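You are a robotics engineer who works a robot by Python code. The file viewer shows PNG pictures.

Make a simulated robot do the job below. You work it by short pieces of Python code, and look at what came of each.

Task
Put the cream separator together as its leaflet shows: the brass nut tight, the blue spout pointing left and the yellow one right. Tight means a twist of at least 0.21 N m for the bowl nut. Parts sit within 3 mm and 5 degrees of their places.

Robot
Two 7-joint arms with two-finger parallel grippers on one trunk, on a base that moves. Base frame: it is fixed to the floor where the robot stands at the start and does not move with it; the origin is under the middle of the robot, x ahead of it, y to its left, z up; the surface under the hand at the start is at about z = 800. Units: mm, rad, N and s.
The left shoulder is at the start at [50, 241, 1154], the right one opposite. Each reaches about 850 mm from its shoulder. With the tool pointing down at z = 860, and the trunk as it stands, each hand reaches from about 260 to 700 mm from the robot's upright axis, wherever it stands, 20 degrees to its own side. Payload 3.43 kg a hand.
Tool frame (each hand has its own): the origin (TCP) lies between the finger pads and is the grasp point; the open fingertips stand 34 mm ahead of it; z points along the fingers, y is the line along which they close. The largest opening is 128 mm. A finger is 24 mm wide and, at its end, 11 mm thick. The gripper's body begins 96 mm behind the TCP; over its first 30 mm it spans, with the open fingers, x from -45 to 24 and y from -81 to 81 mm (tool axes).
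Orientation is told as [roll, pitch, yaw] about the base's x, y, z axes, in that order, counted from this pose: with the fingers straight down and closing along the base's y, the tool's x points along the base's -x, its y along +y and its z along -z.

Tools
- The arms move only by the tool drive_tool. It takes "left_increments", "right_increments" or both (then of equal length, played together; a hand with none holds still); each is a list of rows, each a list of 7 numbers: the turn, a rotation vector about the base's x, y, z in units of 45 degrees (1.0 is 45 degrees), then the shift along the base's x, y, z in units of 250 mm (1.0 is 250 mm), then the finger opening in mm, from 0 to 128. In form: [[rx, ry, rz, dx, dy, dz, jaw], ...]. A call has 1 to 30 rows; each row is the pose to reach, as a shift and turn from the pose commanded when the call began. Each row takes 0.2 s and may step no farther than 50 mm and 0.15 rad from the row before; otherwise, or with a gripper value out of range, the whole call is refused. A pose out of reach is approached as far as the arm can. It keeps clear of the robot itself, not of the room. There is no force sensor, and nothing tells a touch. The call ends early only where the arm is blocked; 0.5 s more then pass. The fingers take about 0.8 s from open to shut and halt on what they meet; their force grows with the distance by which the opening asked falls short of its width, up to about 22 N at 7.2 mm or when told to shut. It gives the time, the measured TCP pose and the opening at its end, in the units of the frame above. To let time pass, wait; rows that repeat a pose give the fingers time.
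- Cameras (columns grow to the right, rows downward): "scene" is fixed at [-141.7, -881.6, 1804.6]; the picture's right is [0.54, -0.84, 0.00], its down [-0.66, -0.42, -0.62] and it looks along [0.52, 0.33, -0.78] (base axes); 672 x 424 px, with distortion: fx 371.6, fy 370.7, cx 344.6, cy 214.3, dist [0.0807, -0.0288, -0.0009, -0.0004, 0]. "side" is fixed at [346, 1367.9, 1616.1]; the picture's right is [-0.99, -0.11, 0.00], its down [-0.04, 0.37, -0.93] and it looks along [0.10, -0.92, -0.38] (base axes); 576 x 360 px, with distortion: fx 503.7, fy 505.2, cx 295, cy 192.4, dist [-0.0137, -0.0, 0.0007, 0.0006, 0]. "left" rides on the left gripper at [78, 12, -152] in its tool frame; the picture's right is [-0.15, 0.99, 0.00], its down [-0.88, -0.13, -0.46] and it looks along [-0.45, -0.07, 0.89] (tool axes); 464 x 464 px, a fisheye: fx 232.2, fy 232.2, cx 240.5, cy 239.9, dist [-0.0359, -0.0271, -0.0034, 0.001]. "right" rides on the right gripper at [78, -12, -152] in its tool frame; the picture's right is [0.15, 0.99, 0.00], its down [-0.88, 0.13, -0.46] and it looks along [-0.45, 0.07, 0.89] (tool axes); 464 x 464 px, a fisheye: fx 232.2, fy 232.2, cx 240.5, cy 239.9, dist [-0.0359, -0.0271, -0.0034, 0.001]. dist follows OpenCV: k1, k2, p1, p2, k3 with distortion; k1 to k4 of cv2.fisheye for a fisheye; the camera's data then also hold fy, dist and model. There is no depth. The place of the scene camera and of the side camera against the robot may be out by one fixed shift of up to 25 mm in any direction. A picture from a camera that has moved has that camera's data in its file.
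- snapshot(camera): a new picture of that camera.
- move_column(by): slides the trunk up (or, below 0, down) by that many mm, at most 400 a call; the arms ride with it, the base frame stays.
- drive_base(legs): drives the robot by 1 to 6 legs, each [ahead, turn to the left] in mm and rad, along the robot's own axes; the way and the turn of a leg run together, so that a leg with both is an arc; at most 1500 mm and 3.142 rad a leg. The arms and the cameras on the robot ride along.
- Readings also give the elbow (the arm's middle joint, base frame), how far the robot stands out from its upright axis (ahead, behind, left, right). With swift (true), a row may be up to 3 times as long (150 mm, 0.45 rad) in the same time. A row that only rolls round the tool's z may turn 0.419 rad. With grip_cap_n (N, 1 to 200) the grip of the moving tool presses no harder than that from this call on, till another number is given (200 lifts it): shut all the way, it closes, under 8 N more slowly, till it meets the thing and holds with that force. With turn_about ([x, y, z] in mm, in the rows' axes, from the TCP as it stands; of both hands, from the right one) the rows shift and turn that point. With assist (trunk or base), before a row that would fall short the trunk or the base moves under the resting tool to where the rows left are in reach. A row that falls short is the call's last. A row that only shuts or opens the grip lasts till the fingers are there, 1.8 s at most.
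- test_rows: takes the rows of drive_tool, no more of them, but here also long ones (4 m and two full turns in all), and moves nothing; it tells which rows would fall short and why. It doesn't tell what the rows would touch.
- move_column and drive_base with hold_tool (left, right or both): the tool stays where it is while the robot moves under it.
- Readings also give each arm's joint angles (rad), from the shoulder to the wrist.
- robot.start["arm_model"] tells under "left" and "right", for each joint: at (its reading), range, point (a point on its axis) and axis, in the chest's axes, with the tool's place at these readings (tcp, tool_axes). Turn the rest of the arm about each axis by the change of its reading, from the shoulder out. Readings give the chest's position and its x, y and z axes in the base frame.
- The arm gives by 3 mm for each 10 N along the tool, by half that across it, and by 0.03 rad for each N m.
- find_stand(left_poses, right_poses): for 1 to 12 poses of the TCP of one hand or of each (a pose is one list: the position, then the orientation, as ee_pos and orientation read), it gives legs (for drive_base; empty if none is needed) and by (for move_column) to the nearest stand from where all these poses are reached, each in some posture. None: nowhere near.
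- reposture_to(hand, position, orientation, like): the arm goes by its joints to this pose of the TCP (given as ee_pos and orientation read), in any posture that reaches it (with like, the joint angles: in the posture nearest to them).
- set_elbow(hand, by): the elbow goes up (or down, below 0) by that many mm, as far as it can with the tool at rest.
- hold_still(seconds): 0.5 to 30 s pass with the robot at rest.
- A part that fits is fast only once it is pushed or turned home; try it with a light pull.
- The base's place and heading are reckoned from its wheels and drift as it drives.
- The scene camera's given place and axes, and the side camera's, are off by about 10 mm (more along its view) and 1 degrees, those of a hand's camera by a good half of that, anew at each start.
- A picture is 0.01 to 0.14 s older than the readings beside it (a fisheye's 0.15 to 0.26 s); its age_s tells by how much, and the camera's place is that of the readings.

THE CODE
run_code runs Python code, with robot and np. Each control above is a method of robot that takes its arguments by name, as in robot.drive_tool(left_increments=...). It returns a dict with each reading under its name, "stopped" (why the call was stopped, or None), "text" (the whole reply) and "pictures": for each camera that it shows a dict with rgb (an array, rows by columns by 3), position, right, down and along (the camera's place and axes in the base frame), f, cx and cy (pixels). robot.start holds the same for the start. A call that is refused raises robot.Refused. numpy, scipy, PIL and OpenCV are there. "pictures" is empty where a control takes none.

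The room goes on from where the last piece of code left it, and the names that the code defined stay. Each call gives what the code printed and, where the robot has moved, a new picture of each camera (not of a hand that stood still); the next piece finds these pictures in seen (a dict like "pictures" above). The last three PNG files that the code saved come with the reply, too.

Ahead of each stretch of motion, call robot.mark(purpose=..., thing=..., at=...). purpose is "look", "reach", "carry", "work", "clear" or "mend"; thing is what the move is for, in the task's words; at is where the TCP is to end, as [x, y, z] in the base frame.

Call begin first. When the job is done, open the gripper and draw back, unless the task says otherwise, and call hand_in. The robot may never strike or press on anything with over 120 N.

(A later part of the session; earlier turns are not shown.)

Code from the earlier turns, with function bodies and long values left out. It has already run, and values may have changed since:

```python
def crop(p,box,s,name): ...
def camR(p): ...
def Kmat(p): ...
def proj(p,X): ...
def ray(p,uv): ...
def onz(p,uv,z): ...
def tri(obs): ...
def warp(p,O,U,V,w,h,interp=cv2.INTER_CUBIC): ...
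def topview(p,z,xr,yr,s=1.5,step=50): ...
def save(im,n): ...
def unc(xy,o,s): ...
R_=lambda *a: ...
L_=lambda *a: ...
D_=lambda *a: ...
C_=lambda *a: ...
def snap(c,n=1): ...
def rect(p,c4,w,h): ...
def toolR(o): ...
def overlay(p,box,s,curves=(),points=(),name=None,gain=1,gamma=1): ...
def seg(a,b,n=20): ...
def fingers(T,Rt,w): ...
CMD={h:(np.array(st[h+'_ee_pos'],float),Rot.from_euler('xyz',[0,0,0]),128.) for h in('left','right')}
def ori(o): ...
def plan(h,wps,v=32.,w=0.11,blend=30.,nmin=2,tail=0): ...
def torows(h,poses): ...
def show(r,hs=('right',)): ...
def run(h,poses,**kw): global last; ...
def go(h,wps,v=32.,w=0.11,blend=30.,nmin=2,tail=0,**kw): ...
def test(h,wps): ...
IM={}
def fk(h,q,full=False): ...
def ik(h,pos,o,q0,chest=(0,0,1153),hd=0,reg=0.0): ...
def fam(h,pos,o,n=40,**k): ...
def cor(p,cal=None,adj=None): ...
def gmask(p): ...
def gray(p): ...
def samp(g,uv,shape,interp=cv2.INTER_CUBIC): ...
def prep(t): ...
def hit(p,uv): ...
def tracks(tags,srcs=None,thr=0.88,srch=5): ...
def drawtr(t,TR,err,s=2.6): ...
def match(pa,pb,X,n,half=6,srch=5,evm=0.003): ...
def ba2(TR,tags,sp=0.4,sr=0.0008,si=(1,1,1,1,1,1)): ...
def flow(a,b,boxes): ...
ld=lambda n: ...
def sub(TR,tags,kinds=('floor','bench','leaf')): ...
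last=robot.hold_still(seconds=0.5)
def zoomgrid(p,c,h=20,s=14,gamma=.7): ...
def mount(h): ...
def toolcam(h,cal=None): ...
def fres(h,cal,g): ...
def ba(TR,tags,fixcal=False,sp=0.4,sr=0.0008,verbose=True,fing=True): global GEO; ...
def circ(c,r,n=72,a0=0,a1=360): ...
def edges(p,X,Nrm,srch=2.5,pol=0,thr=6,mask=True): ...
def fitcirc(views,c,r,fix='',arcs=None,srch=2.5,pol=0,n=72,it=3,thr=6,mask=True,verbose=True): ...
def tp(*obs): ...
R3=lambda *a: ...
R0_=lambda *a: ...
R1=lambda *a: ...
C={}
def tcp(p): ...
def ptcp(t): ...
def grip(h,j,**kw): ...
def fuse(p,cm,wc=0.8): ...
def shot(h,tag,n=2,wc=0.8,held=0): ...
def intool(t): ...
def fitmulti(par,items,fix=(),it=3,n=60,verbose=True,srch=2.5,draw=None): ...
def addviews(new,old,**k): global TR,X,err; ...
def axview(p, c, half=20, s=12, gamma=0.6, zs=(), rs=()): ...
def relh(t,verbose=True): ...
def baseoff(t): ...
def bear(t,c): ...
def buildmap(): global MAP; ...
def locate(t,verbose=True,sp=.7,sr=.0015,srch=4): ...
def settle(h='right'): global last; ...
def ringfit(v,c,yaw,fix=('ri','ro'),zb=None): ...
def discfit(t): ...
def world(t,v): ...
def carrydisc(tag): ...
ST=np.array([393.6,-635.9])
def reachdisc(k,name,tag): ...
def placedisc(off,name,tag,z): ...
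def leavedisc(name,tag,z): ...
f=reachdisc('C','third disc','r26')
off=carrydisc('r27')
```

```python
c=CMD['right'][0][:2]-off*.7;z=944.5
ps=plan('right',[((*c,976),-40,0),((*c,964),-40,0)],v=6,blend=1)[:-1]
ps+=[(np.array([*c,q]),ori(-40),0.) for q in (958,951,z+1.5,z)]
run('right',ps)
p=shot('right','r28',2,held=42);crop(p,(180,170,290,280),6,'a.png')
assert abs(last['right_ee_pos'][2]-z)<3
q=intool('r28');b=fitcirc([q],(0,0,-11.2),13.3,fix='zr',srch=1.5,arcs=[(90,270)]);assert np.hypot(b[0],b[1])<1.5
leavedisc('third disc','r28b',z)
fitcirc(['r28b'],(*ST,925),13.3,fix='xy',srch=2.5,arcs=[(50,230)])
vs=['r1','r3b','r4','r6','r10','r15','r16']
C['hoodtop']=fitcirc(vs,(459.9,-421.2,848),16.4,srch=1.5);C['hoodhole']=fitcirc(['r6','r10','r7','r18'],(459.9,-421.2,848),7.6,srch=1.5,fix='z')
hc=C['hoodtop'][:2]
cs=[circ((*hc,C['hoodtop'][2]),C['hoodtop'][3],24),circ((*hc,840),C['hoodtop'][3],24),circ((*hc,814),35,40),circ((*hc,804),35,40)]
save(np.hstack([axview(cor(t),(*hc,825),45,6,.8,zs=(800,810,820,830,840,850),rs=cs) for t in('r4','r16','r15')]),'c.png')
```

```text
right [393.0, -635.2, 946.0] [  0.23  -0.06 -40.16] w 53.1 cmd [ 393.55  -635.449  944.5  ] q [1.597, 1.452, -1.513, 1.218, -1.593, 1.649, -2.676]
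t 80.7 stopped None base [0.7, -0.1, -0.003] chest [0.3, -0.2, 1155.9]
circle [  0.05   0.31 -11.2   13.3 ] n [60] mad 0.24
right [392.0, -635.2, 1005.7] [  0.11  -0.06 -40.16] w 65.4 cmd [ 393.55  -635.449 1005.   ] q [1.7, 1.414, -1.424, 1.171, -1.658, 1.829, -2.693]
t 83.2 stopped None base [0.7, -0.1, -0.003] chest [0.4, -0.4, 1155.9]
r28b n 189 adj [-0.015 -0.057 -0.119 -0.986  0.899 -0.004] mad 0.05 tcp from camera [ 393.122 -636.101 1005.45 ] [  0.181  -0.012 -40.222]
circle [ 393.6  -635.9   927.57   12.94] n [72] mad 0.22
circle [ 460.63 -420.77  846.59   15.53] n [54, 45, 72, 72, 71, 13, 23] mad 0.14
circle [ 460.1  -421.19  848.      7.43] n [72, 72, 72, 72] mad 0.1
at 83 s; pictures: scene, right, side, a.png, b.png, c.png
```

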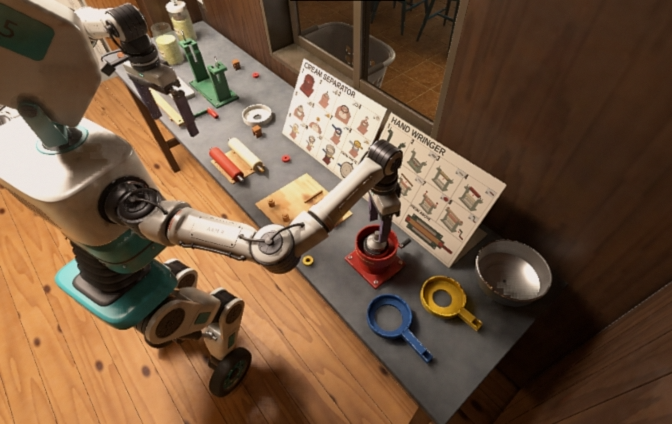

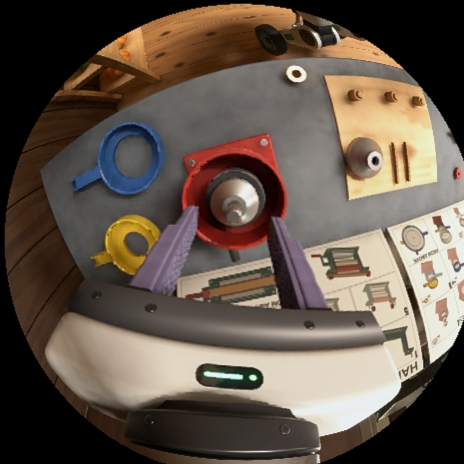

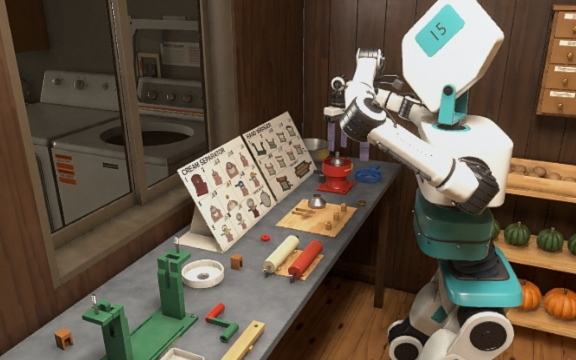

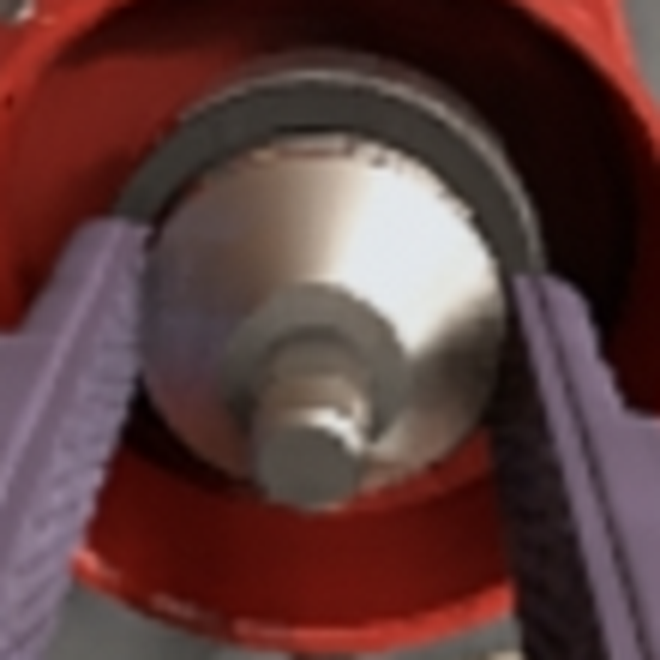

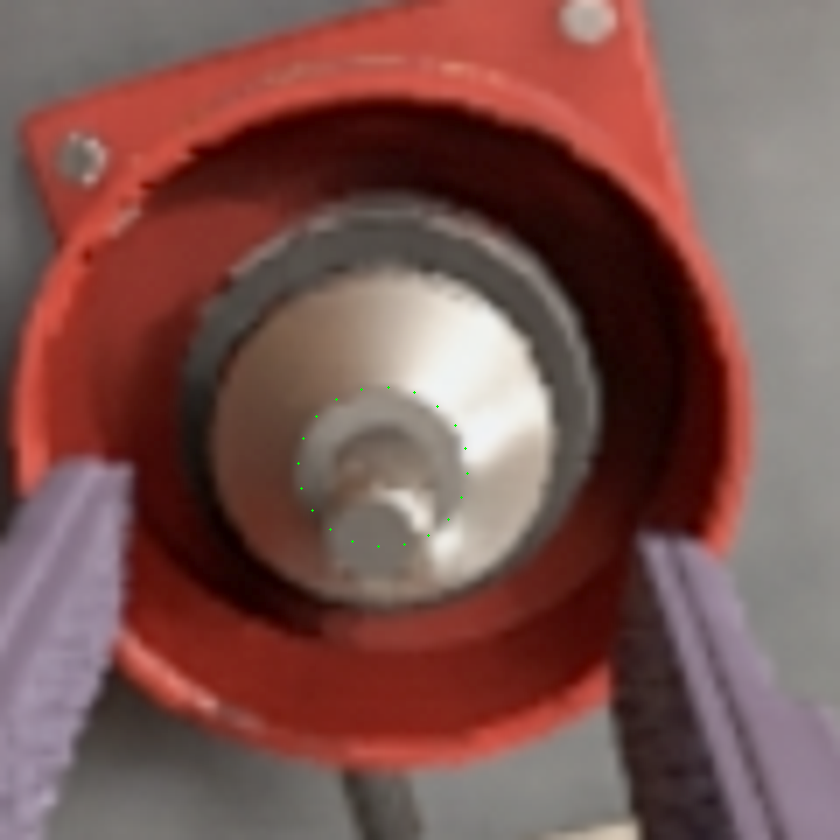

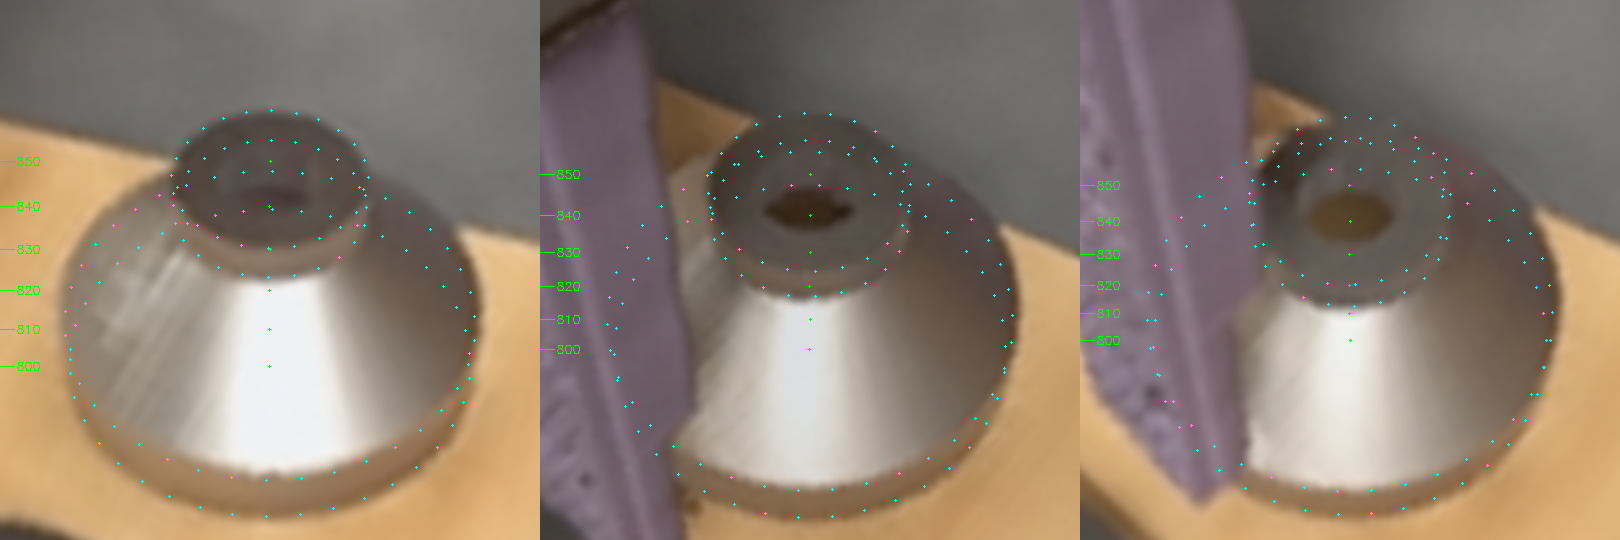

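```python
x,y=460.5,-420.9
robot.mark(purpose='reach',thing='bowl hood',at=[x,y,874])
go('right',[((405,-590,1005),-39,60),((x-3,y-14,945),-35,48),((x,y,912),-35,46),((x,y,874.3),-35,46)],blend=16,tail=1)
p=shot('right','r29',2);locate('r29')
q=intool('r29');f=fitcirc([q],(0,0,-27.5),15.6,fix='zr',srch=2.5);fitcirc([q],(0,0,-27.5),7.5,fix='z',srch=2)
overlay(cor('r29'),(170,150,300,280),6,[circ((x,y,846.6),15.6,24),circ((x,y,814.5),35,40)],name='a.png',gamma=.8)
```

```text
right [460.1, -420.5, 871.8] [  0.11  -0.17 -35.07] w 46.1 cmd [ 460.5 -420.9  874.3] q [1.485, 1.206, -1.609, 1.62, -1.609, 1.45, -2.11]
t 86.5 stopped None base [0.7, -0.1, -0.003] chest [-0.1, -0.5, 1156.9]
r29 n 73 adj [ 0.019 -0.038 -0.029 -0.983  0.209  0.78 ] mad 0.08 tcp from camera [ 460.571 -421.465  872.464] [  0.13   -0.142 -35.102]
circle [  0.49   0.38 -27.5   15.6 ] n [61] mad 0.16
circle [  0.69   0.49 -27.5    7.84] n [67] mad 0.11
at 87 s; pictures: scene, right, side, a.png
```

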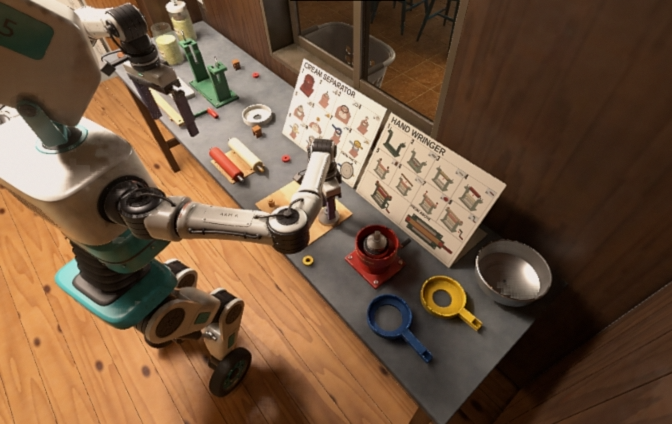

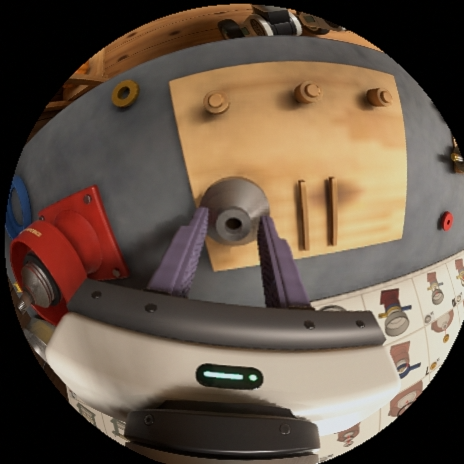

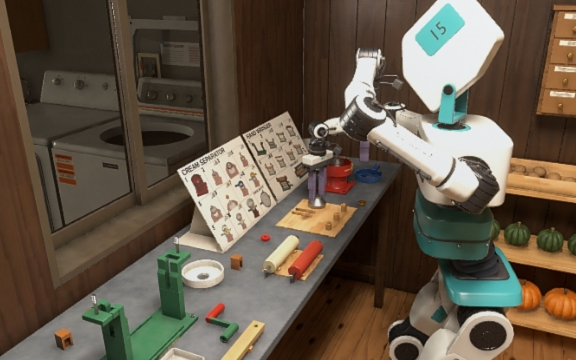

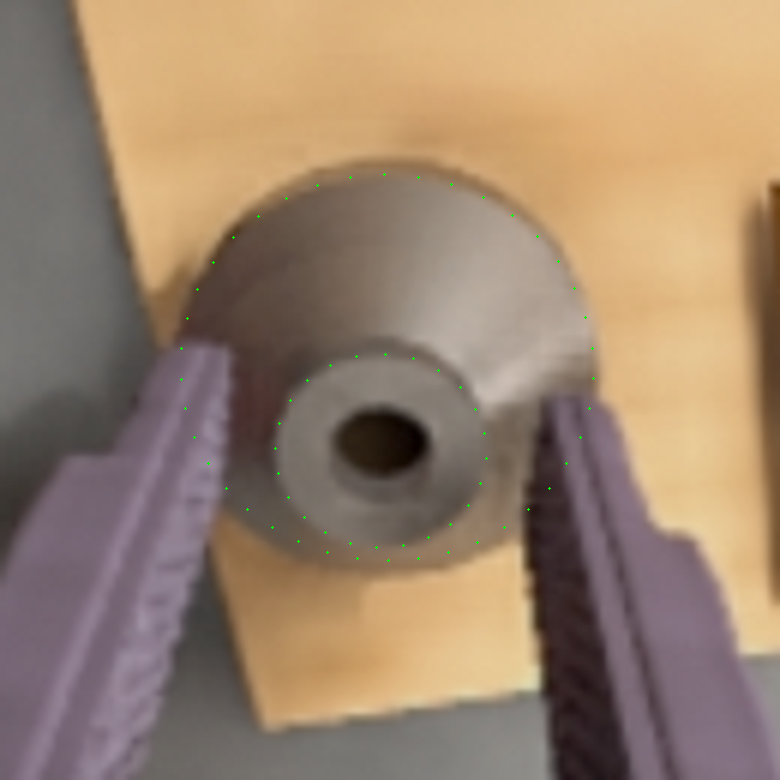

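```python
pp=np.array([x,y,875.3])
run('right',[(pp,ori(-35),40.),(pp,ori(-35),0.)],grip_cap_n=200)
if last['right_gripper_width']>34: settle()
p=shot('right','r30',2,held=42)
q=intool('r30');f0=fitcirc([q],(0,0,-27),15.6,fix='zr',srch=2.5);fitcirc([q],(0,0,-27),7.5,fix='z',srch=2)
assert 28<last['right_gripper_width']<34
robot.mark(purpose='carry',thing='bowl hood',at=[393.6,-635.9,971])
go('right',[((x,y,925),-35,0),((415,-555,1052),-38,0),((393.3,-635.3,1052),-40,0),((393.3,-635.3,1001),-40,0)],blend=18);settle()
p=shot('right','r31',3,held=42);locate('r31')
q=intool('r31');f1=fitcirc([q],(0,0,-27),15.6,fix='zr',srch=2.5);f2=fitcirc([q],(0,0,-27),7.5,fix='z',srch=2);f3=fitcirc([q],(0,0,-59),35,fix='zr',srch=2.5,arcs=[(100,260)])
w=world('r31',f1);print(w,world('r31',f3),'off',w[:2]-ST)
a=overlay(intool('r30'),(180,160,290,270),6,[circ(f0[:3],15.6,24),circ((f0[0],f0[1],-59),35,40)],gamma=.8)
b=overlay(q,(180,160,290,270),6,[circ(f1[:3],15.6,24),circ((f1[0],f1[1],-59),35,40)],gamma=.8);save(np.hstack([a,b]),'a.png')
```

```text
right [460.1, -420.7, 875.5] [  0.11  -0.17 -35.07] w 28.4 cmd [ 460.5 -420.9  875.3] q [1.487, 1.204, -1.607, 1.62, -1.609, 1.454, -2.11]
t 87.2 stopped None base [0.7, -0.1, -0.003] chest [0.0, -0.6, 1156.9]
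circle [ -0.28  -0.12 -27.    15.6 ] n [52] mad 0.2
circle [ -0.21   0.17 -27.     7.82] n [56] mad 0.16
right [392.9, -633.9, 1001.2] [  0.06  -0.17 -39.94] w 28.5 cmd [ 393.3 -635.3 1001. ] q [1.674, 1.428, -1.417, 1.196, -1.653, 1.812, -2.686]
t 90.4 stopped None base [0.7, -0.1, -0.003] chest [0.0, -0.6, 1156.9]
right [392.6, -634.2, 1001.1] [  0.06  -0.17 -39.94] w 28.5 cmd [ 393.3 -635.3 1001. ] q [1.674, 1.428, -1.417, 1.196, -1.653, 1.812, -2.686]
t 90.9 stopped None base [0.7, -0.1, -0.003] chest [0.0, -0.6, 1156.9]
r31 n 198 adj [ 0.044 -0.07   0.041 -0.901 -0.389  0.088] mad 0.05 tcp from camera [ 392.188 -634.862 1000.543] [  0.1    -0.143 -39.941]
circle [ -0.5   -0.15 -27.    15.6 ] n [42] mad 0.23
circle [ -0.6    0.13 -27.     7.48] n [50] mad 0.19
circle [ -0.81   1.12 -59.    35.  ] n [57] mad 0.31
[ 391.79  -634.668  973.542] [ 392.468 -633.499  941.544] off [-1.81   1.232]
at 91 s; pictures: scene, right, side, a.png
```

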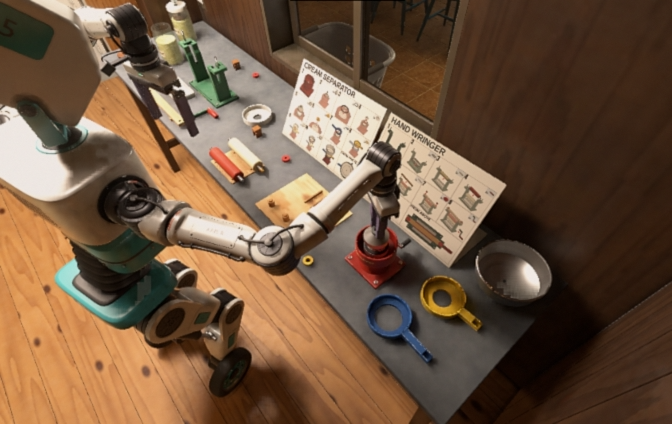

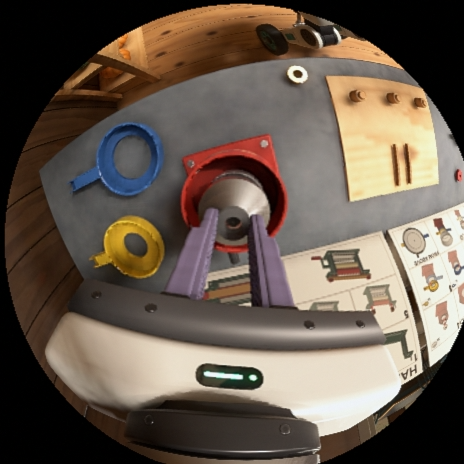

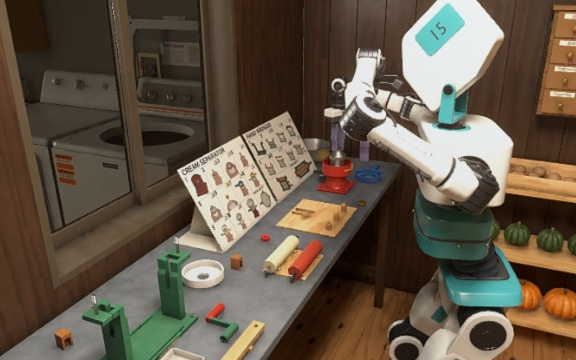

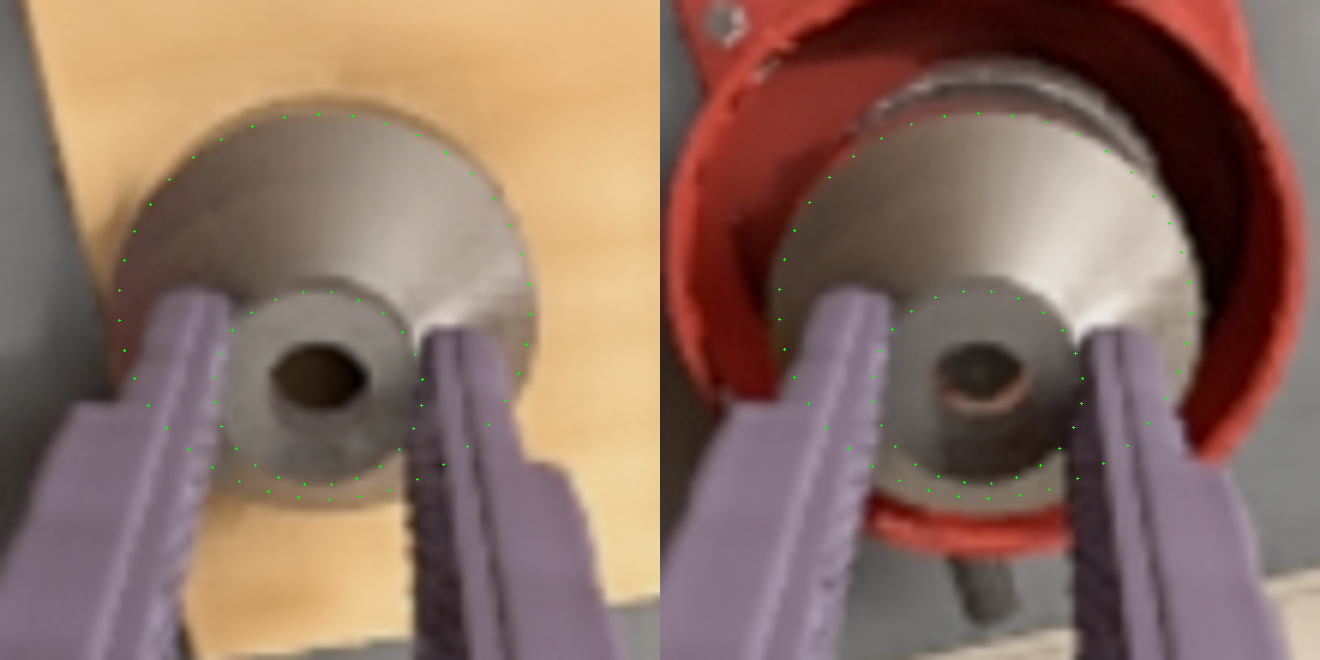

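```python
c=CMD['right'][0][:2]+[1.1,-.8]
go('right',[((*c,997),-40,0),((*c,983),-40,0)],v=5,blend=1)
p=shot('right','r32',2,held=42);locate('r32')
flow(IM['r31'],p,[(235,205)])
crop(p,(180,160,290,270),7,'a.png')
```

```text
right [394.5, -636.7, 982.6] [  0.06  -0.17 -39.94] w 28.5 cmd [ 394.4 -636.1  983. ] q [1.632, 1.431, -1.431, 1.192, -1.637, 1.758, -2.69]
t 92.6 stopped None base [0.7, -0.1, -0.003] chest [-0.1, -0.5, 1156.9]
r32 n 172 adj [ 0.042 -0.065 -0.009 -0.783  0.656 -0.16 ] mad 0.05 tcp from camera [ 394.277 -636.53   982.608] [  0.077  -0.128 -39.962]
(235, 205) 0.955 [0.016 0.207]
at 93 s; pictures: scene, right, side, a.png
```

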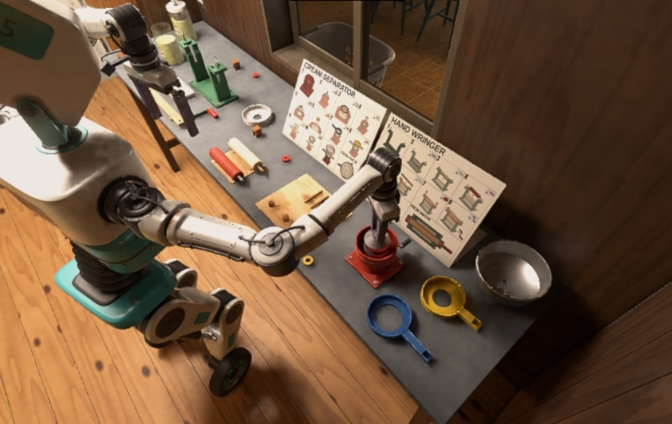

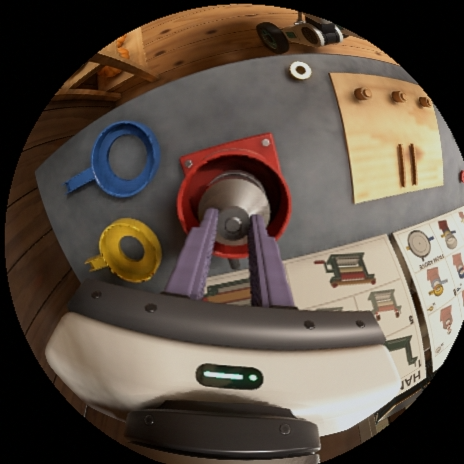

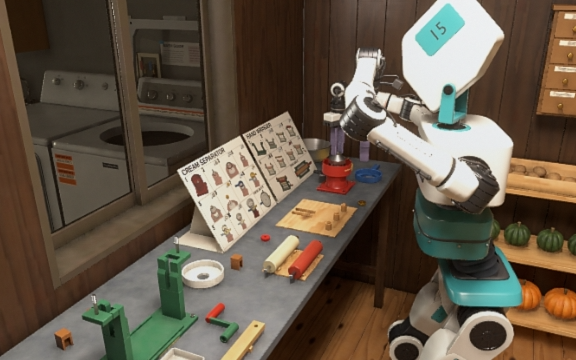

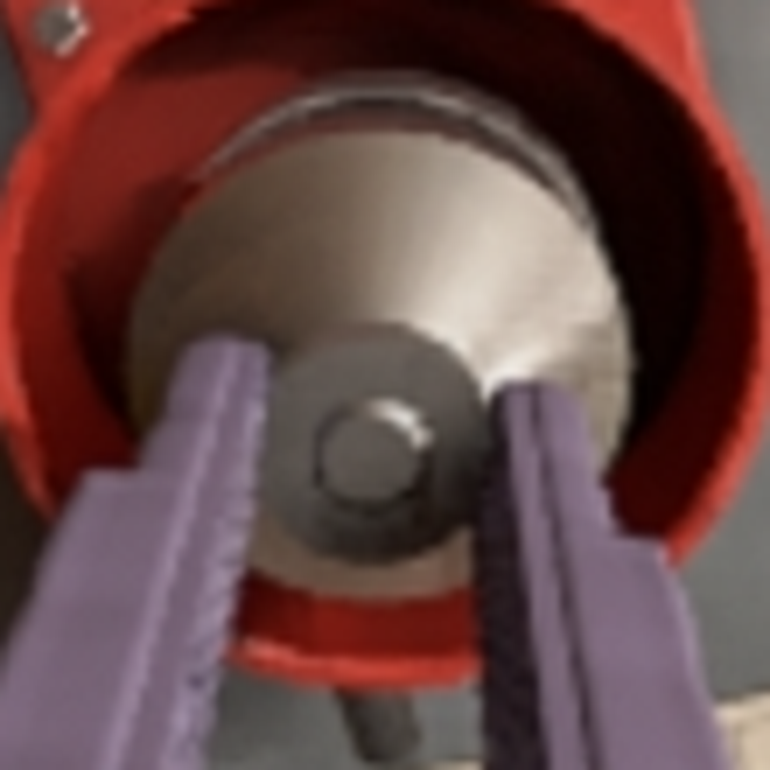

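```python
robot.mark(purpose='work',thing='bowl hood',at=[393.8,-636,971])
c=np.array([393.9,-635.7])
go('right',[((*c,968),-40,0)],v=6,tail=1)
p=shot('right','r33',2,held=42);locate('r33');flow(IM['r31'],p,[(235,205)])
crop(p,(180,160,290,270),7,'a.png')
nc=(284.5,-460.3)
items=[]
for t in('r0','r1','r6','r7','r10','r15','r16','r19','r29','r31'):
    b=bear(t,nc)
    items+=[(t,'zb','ro',(b-50,b+50),0),(t,'zt','ro',(b+110,b+250),0),(t,'zt','ri',(b-70,b+70),0)]
npar=fitmulti(dict(x=nc[0],y=nc[1],zt=811,zb=801,ro=16,ri=7.3),items,srch=1.5,verbose=False);print(npar)
cs=[circ((npar['x'],npar['y'],npar['zt']),npar['ro'],24),circ((npar['x'],npar['y'],npar['zb']),npar['ro'],24),circ((npar['x'],npar['y'],npar['zt']),npar['ri'],14)]
save(np.vstack([np.hstack([axview(cor(t),(*nc,806),26,8,.7,zs=(800,810,820),rs=r) for t in('r19','r29','r15','r31')]) for r in(cs,[])]),'b.png')
```

```text
right [393.0, -636.7, 972.1] [  0.    -0.29 -39.88] w 28.5 cmd [ 393.9 -635.7  968. ] q [1.606, 1.44, -1.438, 1.201, -1.627, 1.724, -2.688]
t 93.8 stopped None base [0.7, -0.1, -0.003] chest [-0.1, 1.2, 1157.9]
r33 n 164 adj [ 0.087 -0.068 -0.02  -0.361  1.087 -0.776] mad 0.04 tcp from camera [ 393.924 -636.745  971.898] [  0.118  -0.27  -39.954]
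(235, 205) 0.927 [-0.084 -0.226]
{'x': np.float64(285.23275062885557), 'y': np.float64(-459.64135349828643), 'zt': np.float64(811.8862366063425), 'zb': np.float64(810.5573400452467), 'ro': np.float64(15.651017889566658), 'ri': np.float64(7.431948069959608)}
at 94 s; pictures: scene, right, side, a.png, b.png
```

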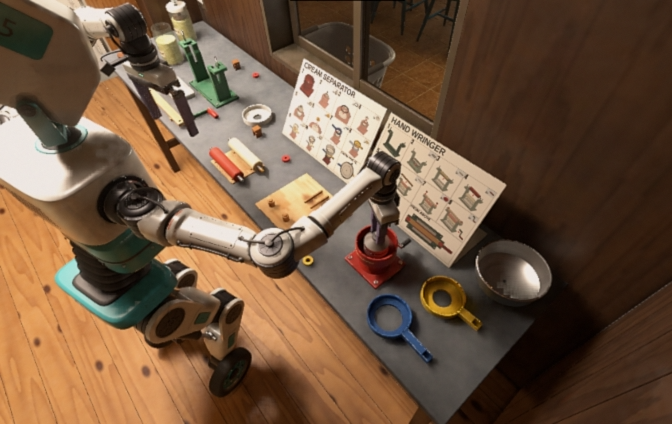

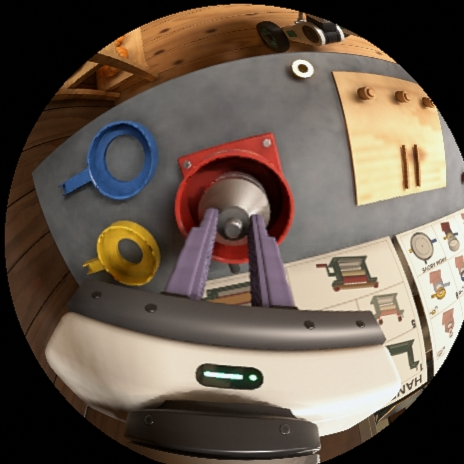

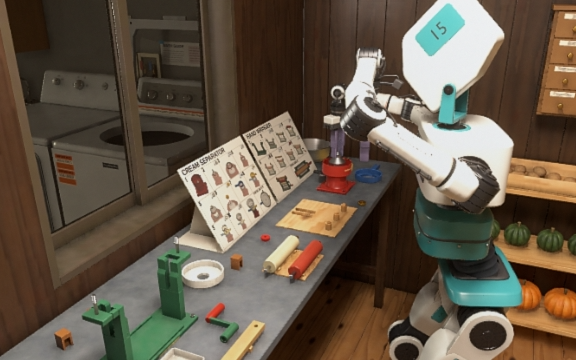

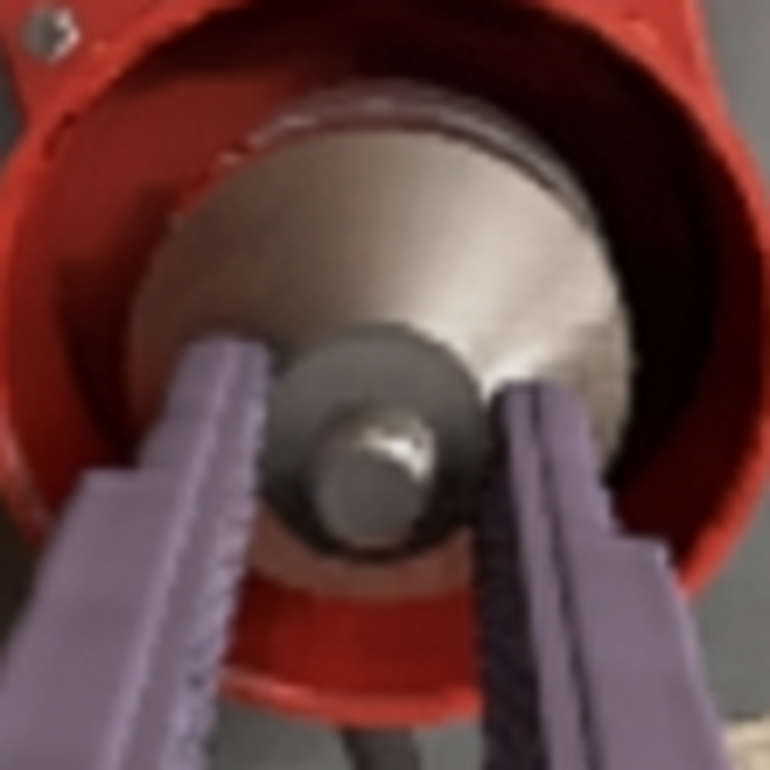

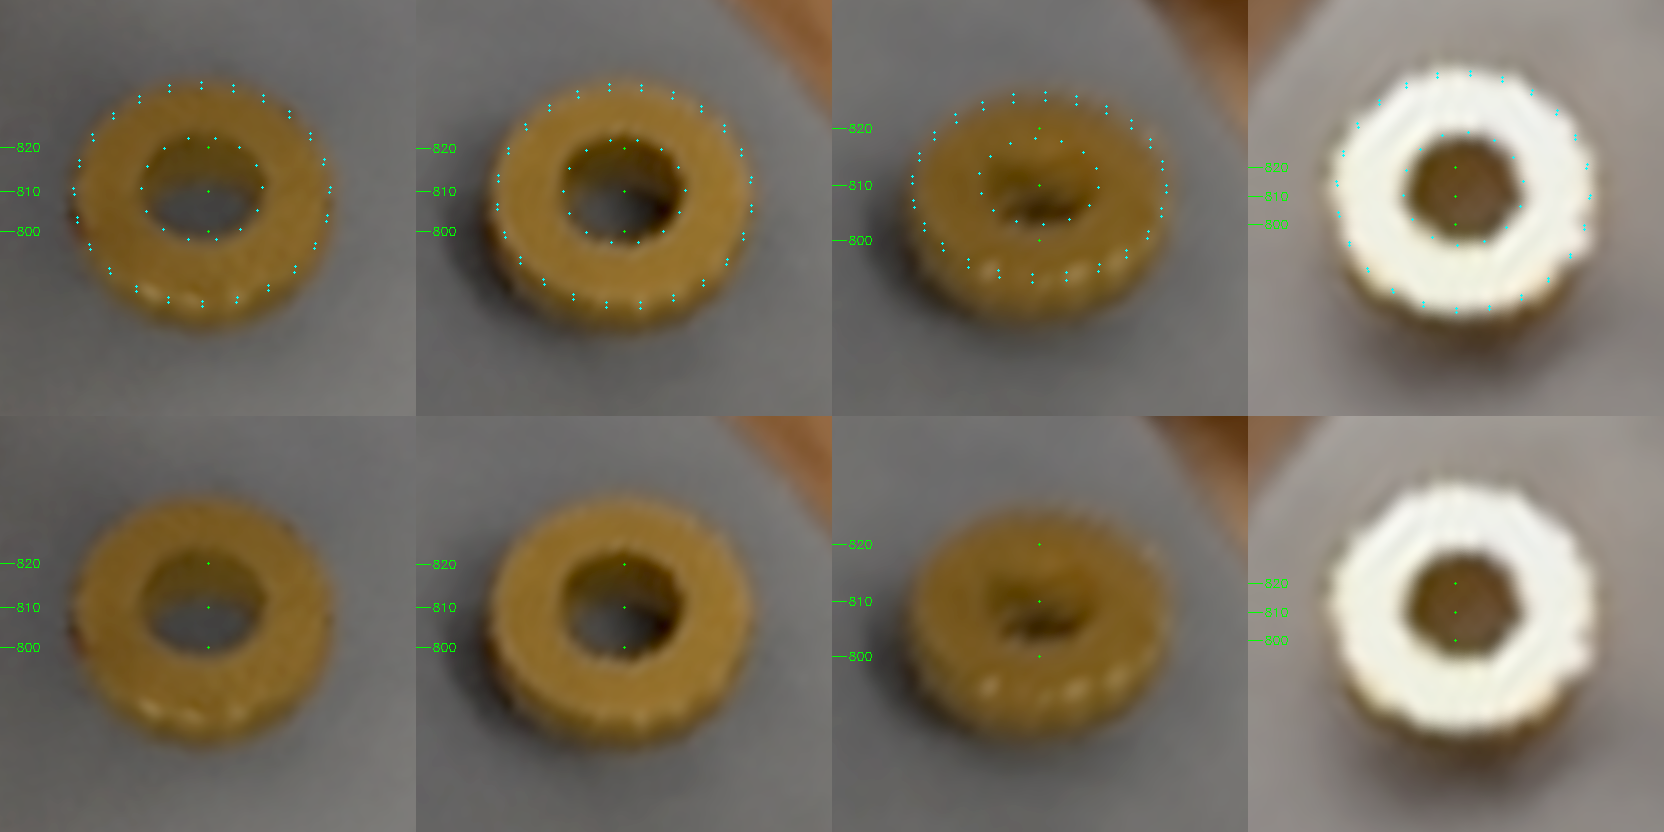

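```python
robot.mark(purpose='clear',thing='bowl hood',at=[393.9,-635.7,1005])
run('right',[(np.array([*c,972.]),ori(-40),46.),(np.array([*c,972.5]),ori(-40),46.),(np.array([*c,973.]),ori(-40),46.)]+[(np.array([*c,q]),ori(-40),48.) for q in (980,994,1003,1005)])
p=shot('right','r34',2);locate('r34')
fitcirc(['r34'],(*ST,943.6),15.6,fix='xy',srch=2)
overlay(cor('r34'),(180,150,300,270),7,[circ((*ST,943.6),15.6,24),circ((*ST,911.5),35,40)],name='a.png',gamma=.8)
x,y=285.2,-459.6
robot.mark(purpose='reach',thing='brass nut',at=[x,y,837])
go('right',[((365,-590,1005),-38,50),((x+5,y-10,915),-32,50),((x,y,880),-30,50),((x,y,841),-30,48)],blend=16);settle()
p=shot('right','r35',3);locate('r35')
q=intool('r35');T=tcp('r35')[0];fitcirc([q],(0,0,811.5-T[2]),15.7,fix='z',srch=2.5);fitcirc([q],(0,0,811.5-T[2]),7.4,fix='z',srch=2)
overlay(cor('r35'),(190,180,280,270),9,[circ((x,y,811.5),15.7,24)],name='b.png',gamma=.8)
```

```text
right [393.2, -635.9, 1005.8] [ -0.11  -0.11 -39.99] w 48.3 cmd [ 393.9 -635.7 1005. ] q [1.665, 1.414, -1.389, 1.175, -1.667, 1.829, -2.695]
t 96.1 stopped None base [0.7, -0.1, -0.003] chest [0.4, 0.2, 1156.7]
r34 n 193 adj [ 0.072  0.127  0.072 -0.336  0.665  0.286] mad 0.05 tcp from camera [ 394.036 -636.107 1005.136] [ -0.197  -0.136 -39.998]
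circle [ 393.6  -635.9   944.24   16.21] n [51] mad 0.45
right [284.5, -461.5, 841.0] [  0.11   0.06 -29.97] w 48.3 cmd [ 285.2 -459.6  841. ] q [1.347, 1.768, -1.651, 2.131, -1.695, 1.292, -2.241]
t 99.3 stopped None base [0.7, -0.1, -0.003] chest [-0.2, -0.4, 1152.6]
right [284.6, -461.5, 841.1] [  0.06   0.   -30.02] w 48.3 cmd [ 285.2 -459.6  841. ] q [1.347, 1.768, -1.651, 2.131, -1.695, 1.293, -2.241]
t 99.8 stopped None base [0.7, -0.1, -0.003] chest [-0.2, -0.4, 1152.6]
r35 n 55 adj [ 0.022 -0.021  0.042  0.066 -0.432  1.004] mad 0.09 tcp from camera [ 284.818 -460.552  839.468] [  0.072  -0.009 -29.98 ]
circle [  0.25   1.8  -27.97  15.83] n [72] mad 0.16
circle [  0.23   1.63 -27.97   7.71] n [72] mad 0.13
at 100 s; pictures: scene, right, side, a.png, b.png
```

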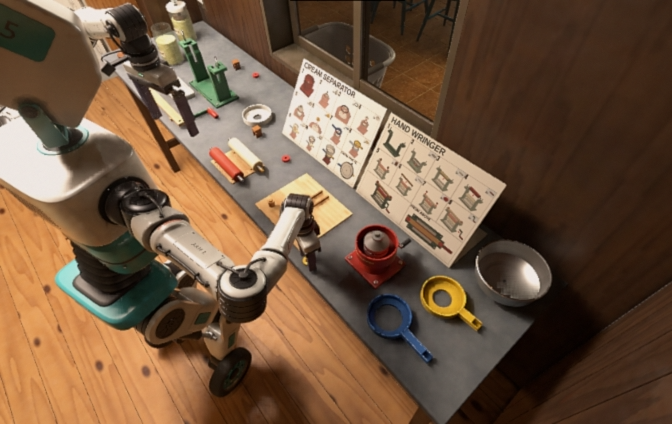

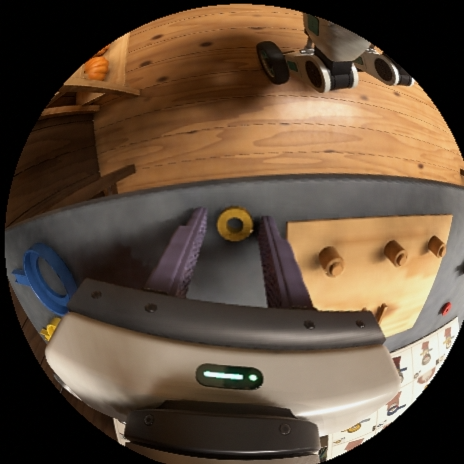

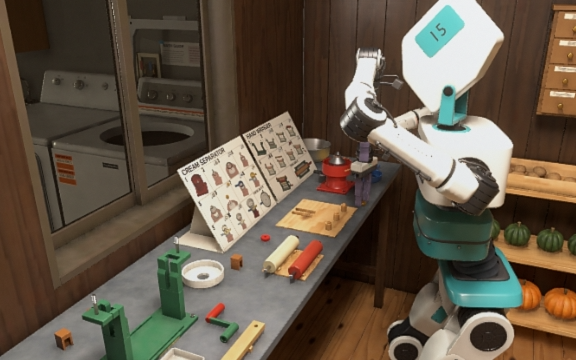

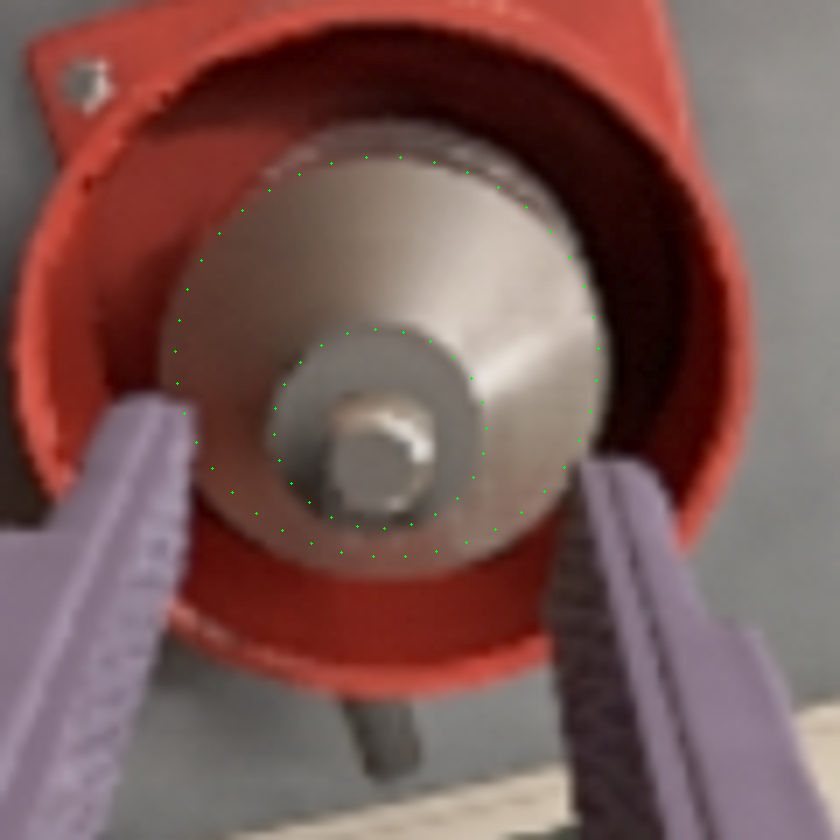

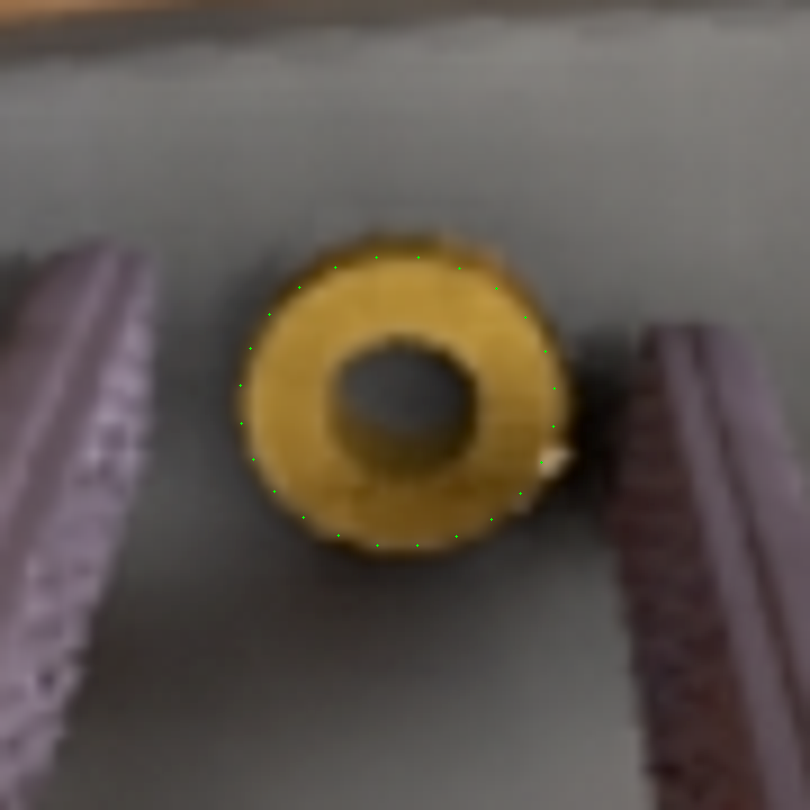

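```python
pp=np.array([286.0,-458.5,837.5])
run('right',[(pp+[0,0,1],ori(-30),46.),(pp,ori(-30),42.)]);grip('right',0)
p=shot('right','r36',2,held=28);locate('r36');T=tcp('r36')[0];ZN=811.5-T[2]
fitcirc([intool('r36')],(0,0,ZN),7.5,fix='z',srch=2)
assert 28<last['right_gripper_width']<34
robot.mark(purpose='carry',thing='brass nut',at=[393.6,-635.9,992])
go('right',[((288,-462,900),-30,0),((345,-570,1020),-28,0),((393.6,-635.6,1022),-27,0),((393.6,-635.6,1000),-27,0)],blend=16);settle()
p=shot('right','r37',3,held=28);locate('r37')
q=intool('r37');f1=fitcirc([q],(0,0,ZN),7.5,fix='z',srch=2);f2=fitcirc([q],(0,0,ZN),15.8,fix='z',srch=2)
w=world('r37',f1);print(w,world('r37',f2),'off',w[:2]-ST)
overlay(cor('r37'),(190,180,280,270),9,[circ(w,15.8,24),circ(w,7.5,14),circ((*ST,958),6,10)],name='a.png',gamma=.8)
```

```text
right [285.2, -460.4, 835.9] [  0.06   0.   -30.02] w 42.4 cmd [ 286.  -458.5  837.5] q [1.34, 1.759, -1.658, 2.129, -1.702, 1.283, -2.232]
t 100.6 stopped None base [0.7, -0.1, -0.003] chest [-0.2, -0.4, 1152.6]
right [285.3, -460.4, 835.9] [  0.06   0.   -30.02] w 31.8 cmd [ 286.  -458.5  837.5] q [1.34, 1.759, -1.658, 2.129, -1.702, 1.281, -2.232]
t 101.6 stopped None base [0.7, -0.1, -0.003] chest [-0.2, -0.4, 1152.6]
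r36 n 51 adj [-0.006 -0.055  0.003 -0.258 -0.231  0.277] mad 0.06 tcp from camera [ 285.481 -459.018  835.793] [  0.085   0.002 -29.993]
circle [  0.28   0.16 -24.29   7.67] n [72] mad 0.14
right [394.0, -636.1, 1000.5] [  0.11   0.06 -27.33] w 31.8 cmd [ 393.6 -635.6 1000. ] q [1.553, 1.415, -1.278, 1.176, -1.679, 1.824, -2.92]
t 104.6 stopped None base [0.7, -0.1, -0.003] chest [-0.5, -0.8, 1159.7]
right [393.9, -636.1, 1000.7] [  0.11   0.06 -27.33] w 31.8 cmd [ 393.6 -635.6 1000. ] q [1.553, 1.417, -1.278, 1.176, -1.679, 1.824, -2.92]
t 105.1 stopped None base [0.7, -0.1, -0.003] chest [-0.6, -0.7, 1159.7]
r37 n 188 adj [-0.068 -0.025 -0.098 -0.678  0.293 -0.002] mad 0.05 tcp from camera [ 393.459 -636.723 1000.484] [  0.157   0.086 -27.301]
circle [  0.19   0.15 -24.29   7.53] n [44] mad 0.18
circle [  0.1    0.06 -24.29  15.65] n [53] mad 0.18
[ 393.697 -636.6    976.191] [ 393.574 -636.64   976.191] off [ 0.097 -0.7  ]
at 105 s; pictures: scene, right, side, a.png
```

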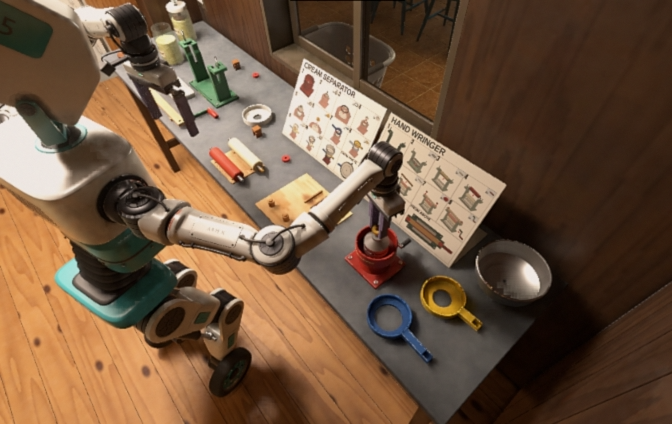

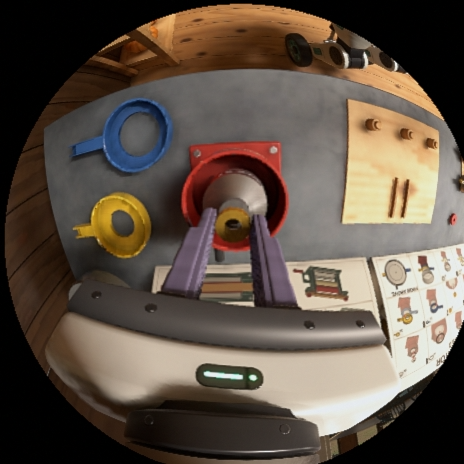

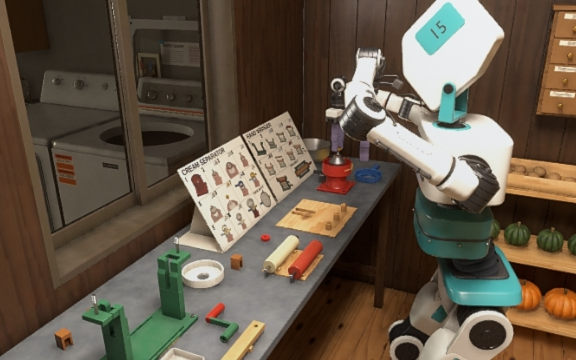

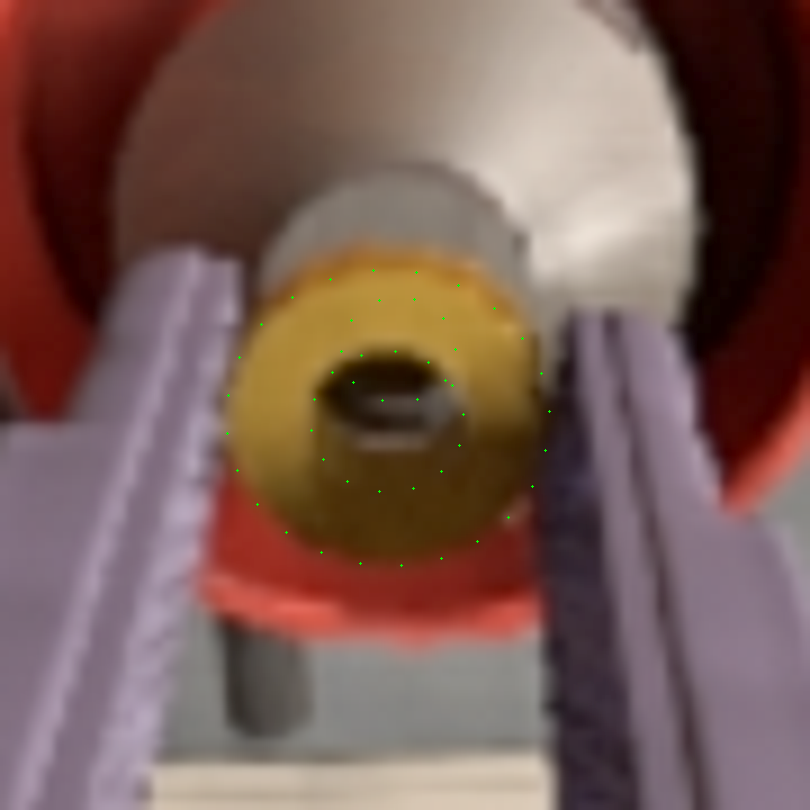

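```python
c=np.array([393.5,-635.1])
go('right',[((*c,996),-27,0),((*c,988),-27,0)],v=3.5,blend=1,tail=1)
p=shot('right','r38',3,held=28);locate('r38')
q=intool('r38');f1=fitcirc([q],(0,0,ZN),15.7,fix='z',srch=2);flow(IM['r37'],p,[(233,226)])
crop(p,(190,180,280,270),8,'a.png')
```

```text
right [393.1, -635.5, 988.6] [  0.11  -0.06 -27.33] w 31.8 cmd [ 393.5 -635.1  988. ] q [1.524, 1.428, -1.288, 1.196, -1.663, 1.789, -2.909]
t 106.6 stopped None base [0.7, -0.1, -0.003] chest [-0.6, -0.8, 1159.7]
r38 n 187 adj [-0.021 -0.003 -0.083 -0.298  0.747 -0.04 ] mad 0.04 tcp from camera [ 393.412 -635.582  988.672] [  0.08    0.053 -27.319]
circle [  0.12  -0.3  -24.29  15.62] n [51] mad 0.24
(233, 226) 0.928 [-0.163  1.336]
at 107 s; pictures: scene, right, side, a.png
```

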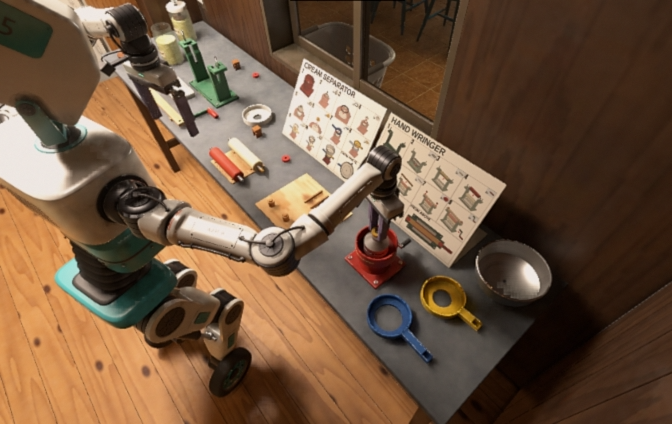

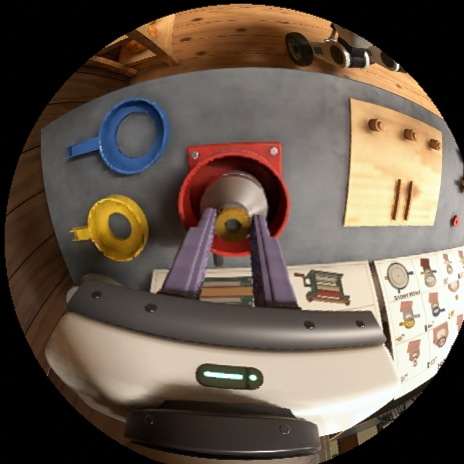

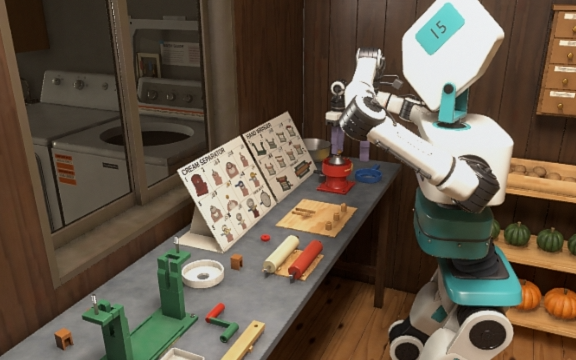

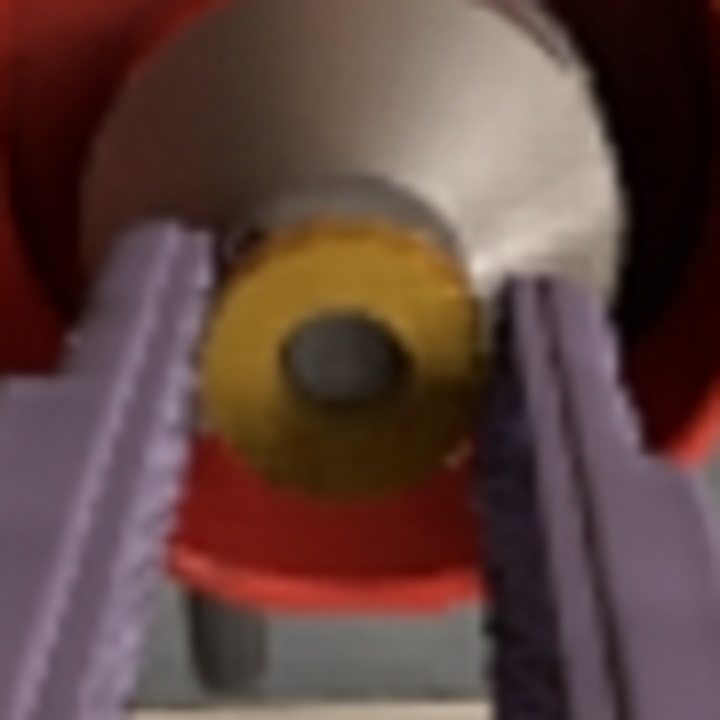

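```python
robot.mark(purpose='work',thing='brass nut',at=[393.6,-635.9,980])
c=np.array([393.8,-635.6])
go('right',[((*c,983.5),-27,0)],v=3,tail=1)
p=shot('right','r39',3,held=28);locate('r39')
q=intool('r39');f1=fitcirc([q],(0,0,ZN),15.7,fix='z',srch=2)
crop(p,(190,180,280,270),8,'a.png')
```

```text
right [393.1, -635.3, 988.6] [ -0.06  -0.17 -27.27] w 31.8 cmd [ 393.8 -635.6  983.5] q [1.52, 1.428, -1.288, 1.196, -1.663, 1.784, -2.909]
t 107.5 stopped None base [0.7, -0.1, -0.003] chest [-1.2, 0.7, 1159.1]
r39 n 186 adj [-0.106 -0.005 -0.079 -0.406  1.201 -1.343] mad 0.04 tcp from camera [ 393.498 -635.436  988.564] [ -0.008  -0.016 -27.334]
circle [  0.2   -0.33 -24.29  15.64] n [55] mad 0.26
at 108 s; pictures: scene, side, a.png
```

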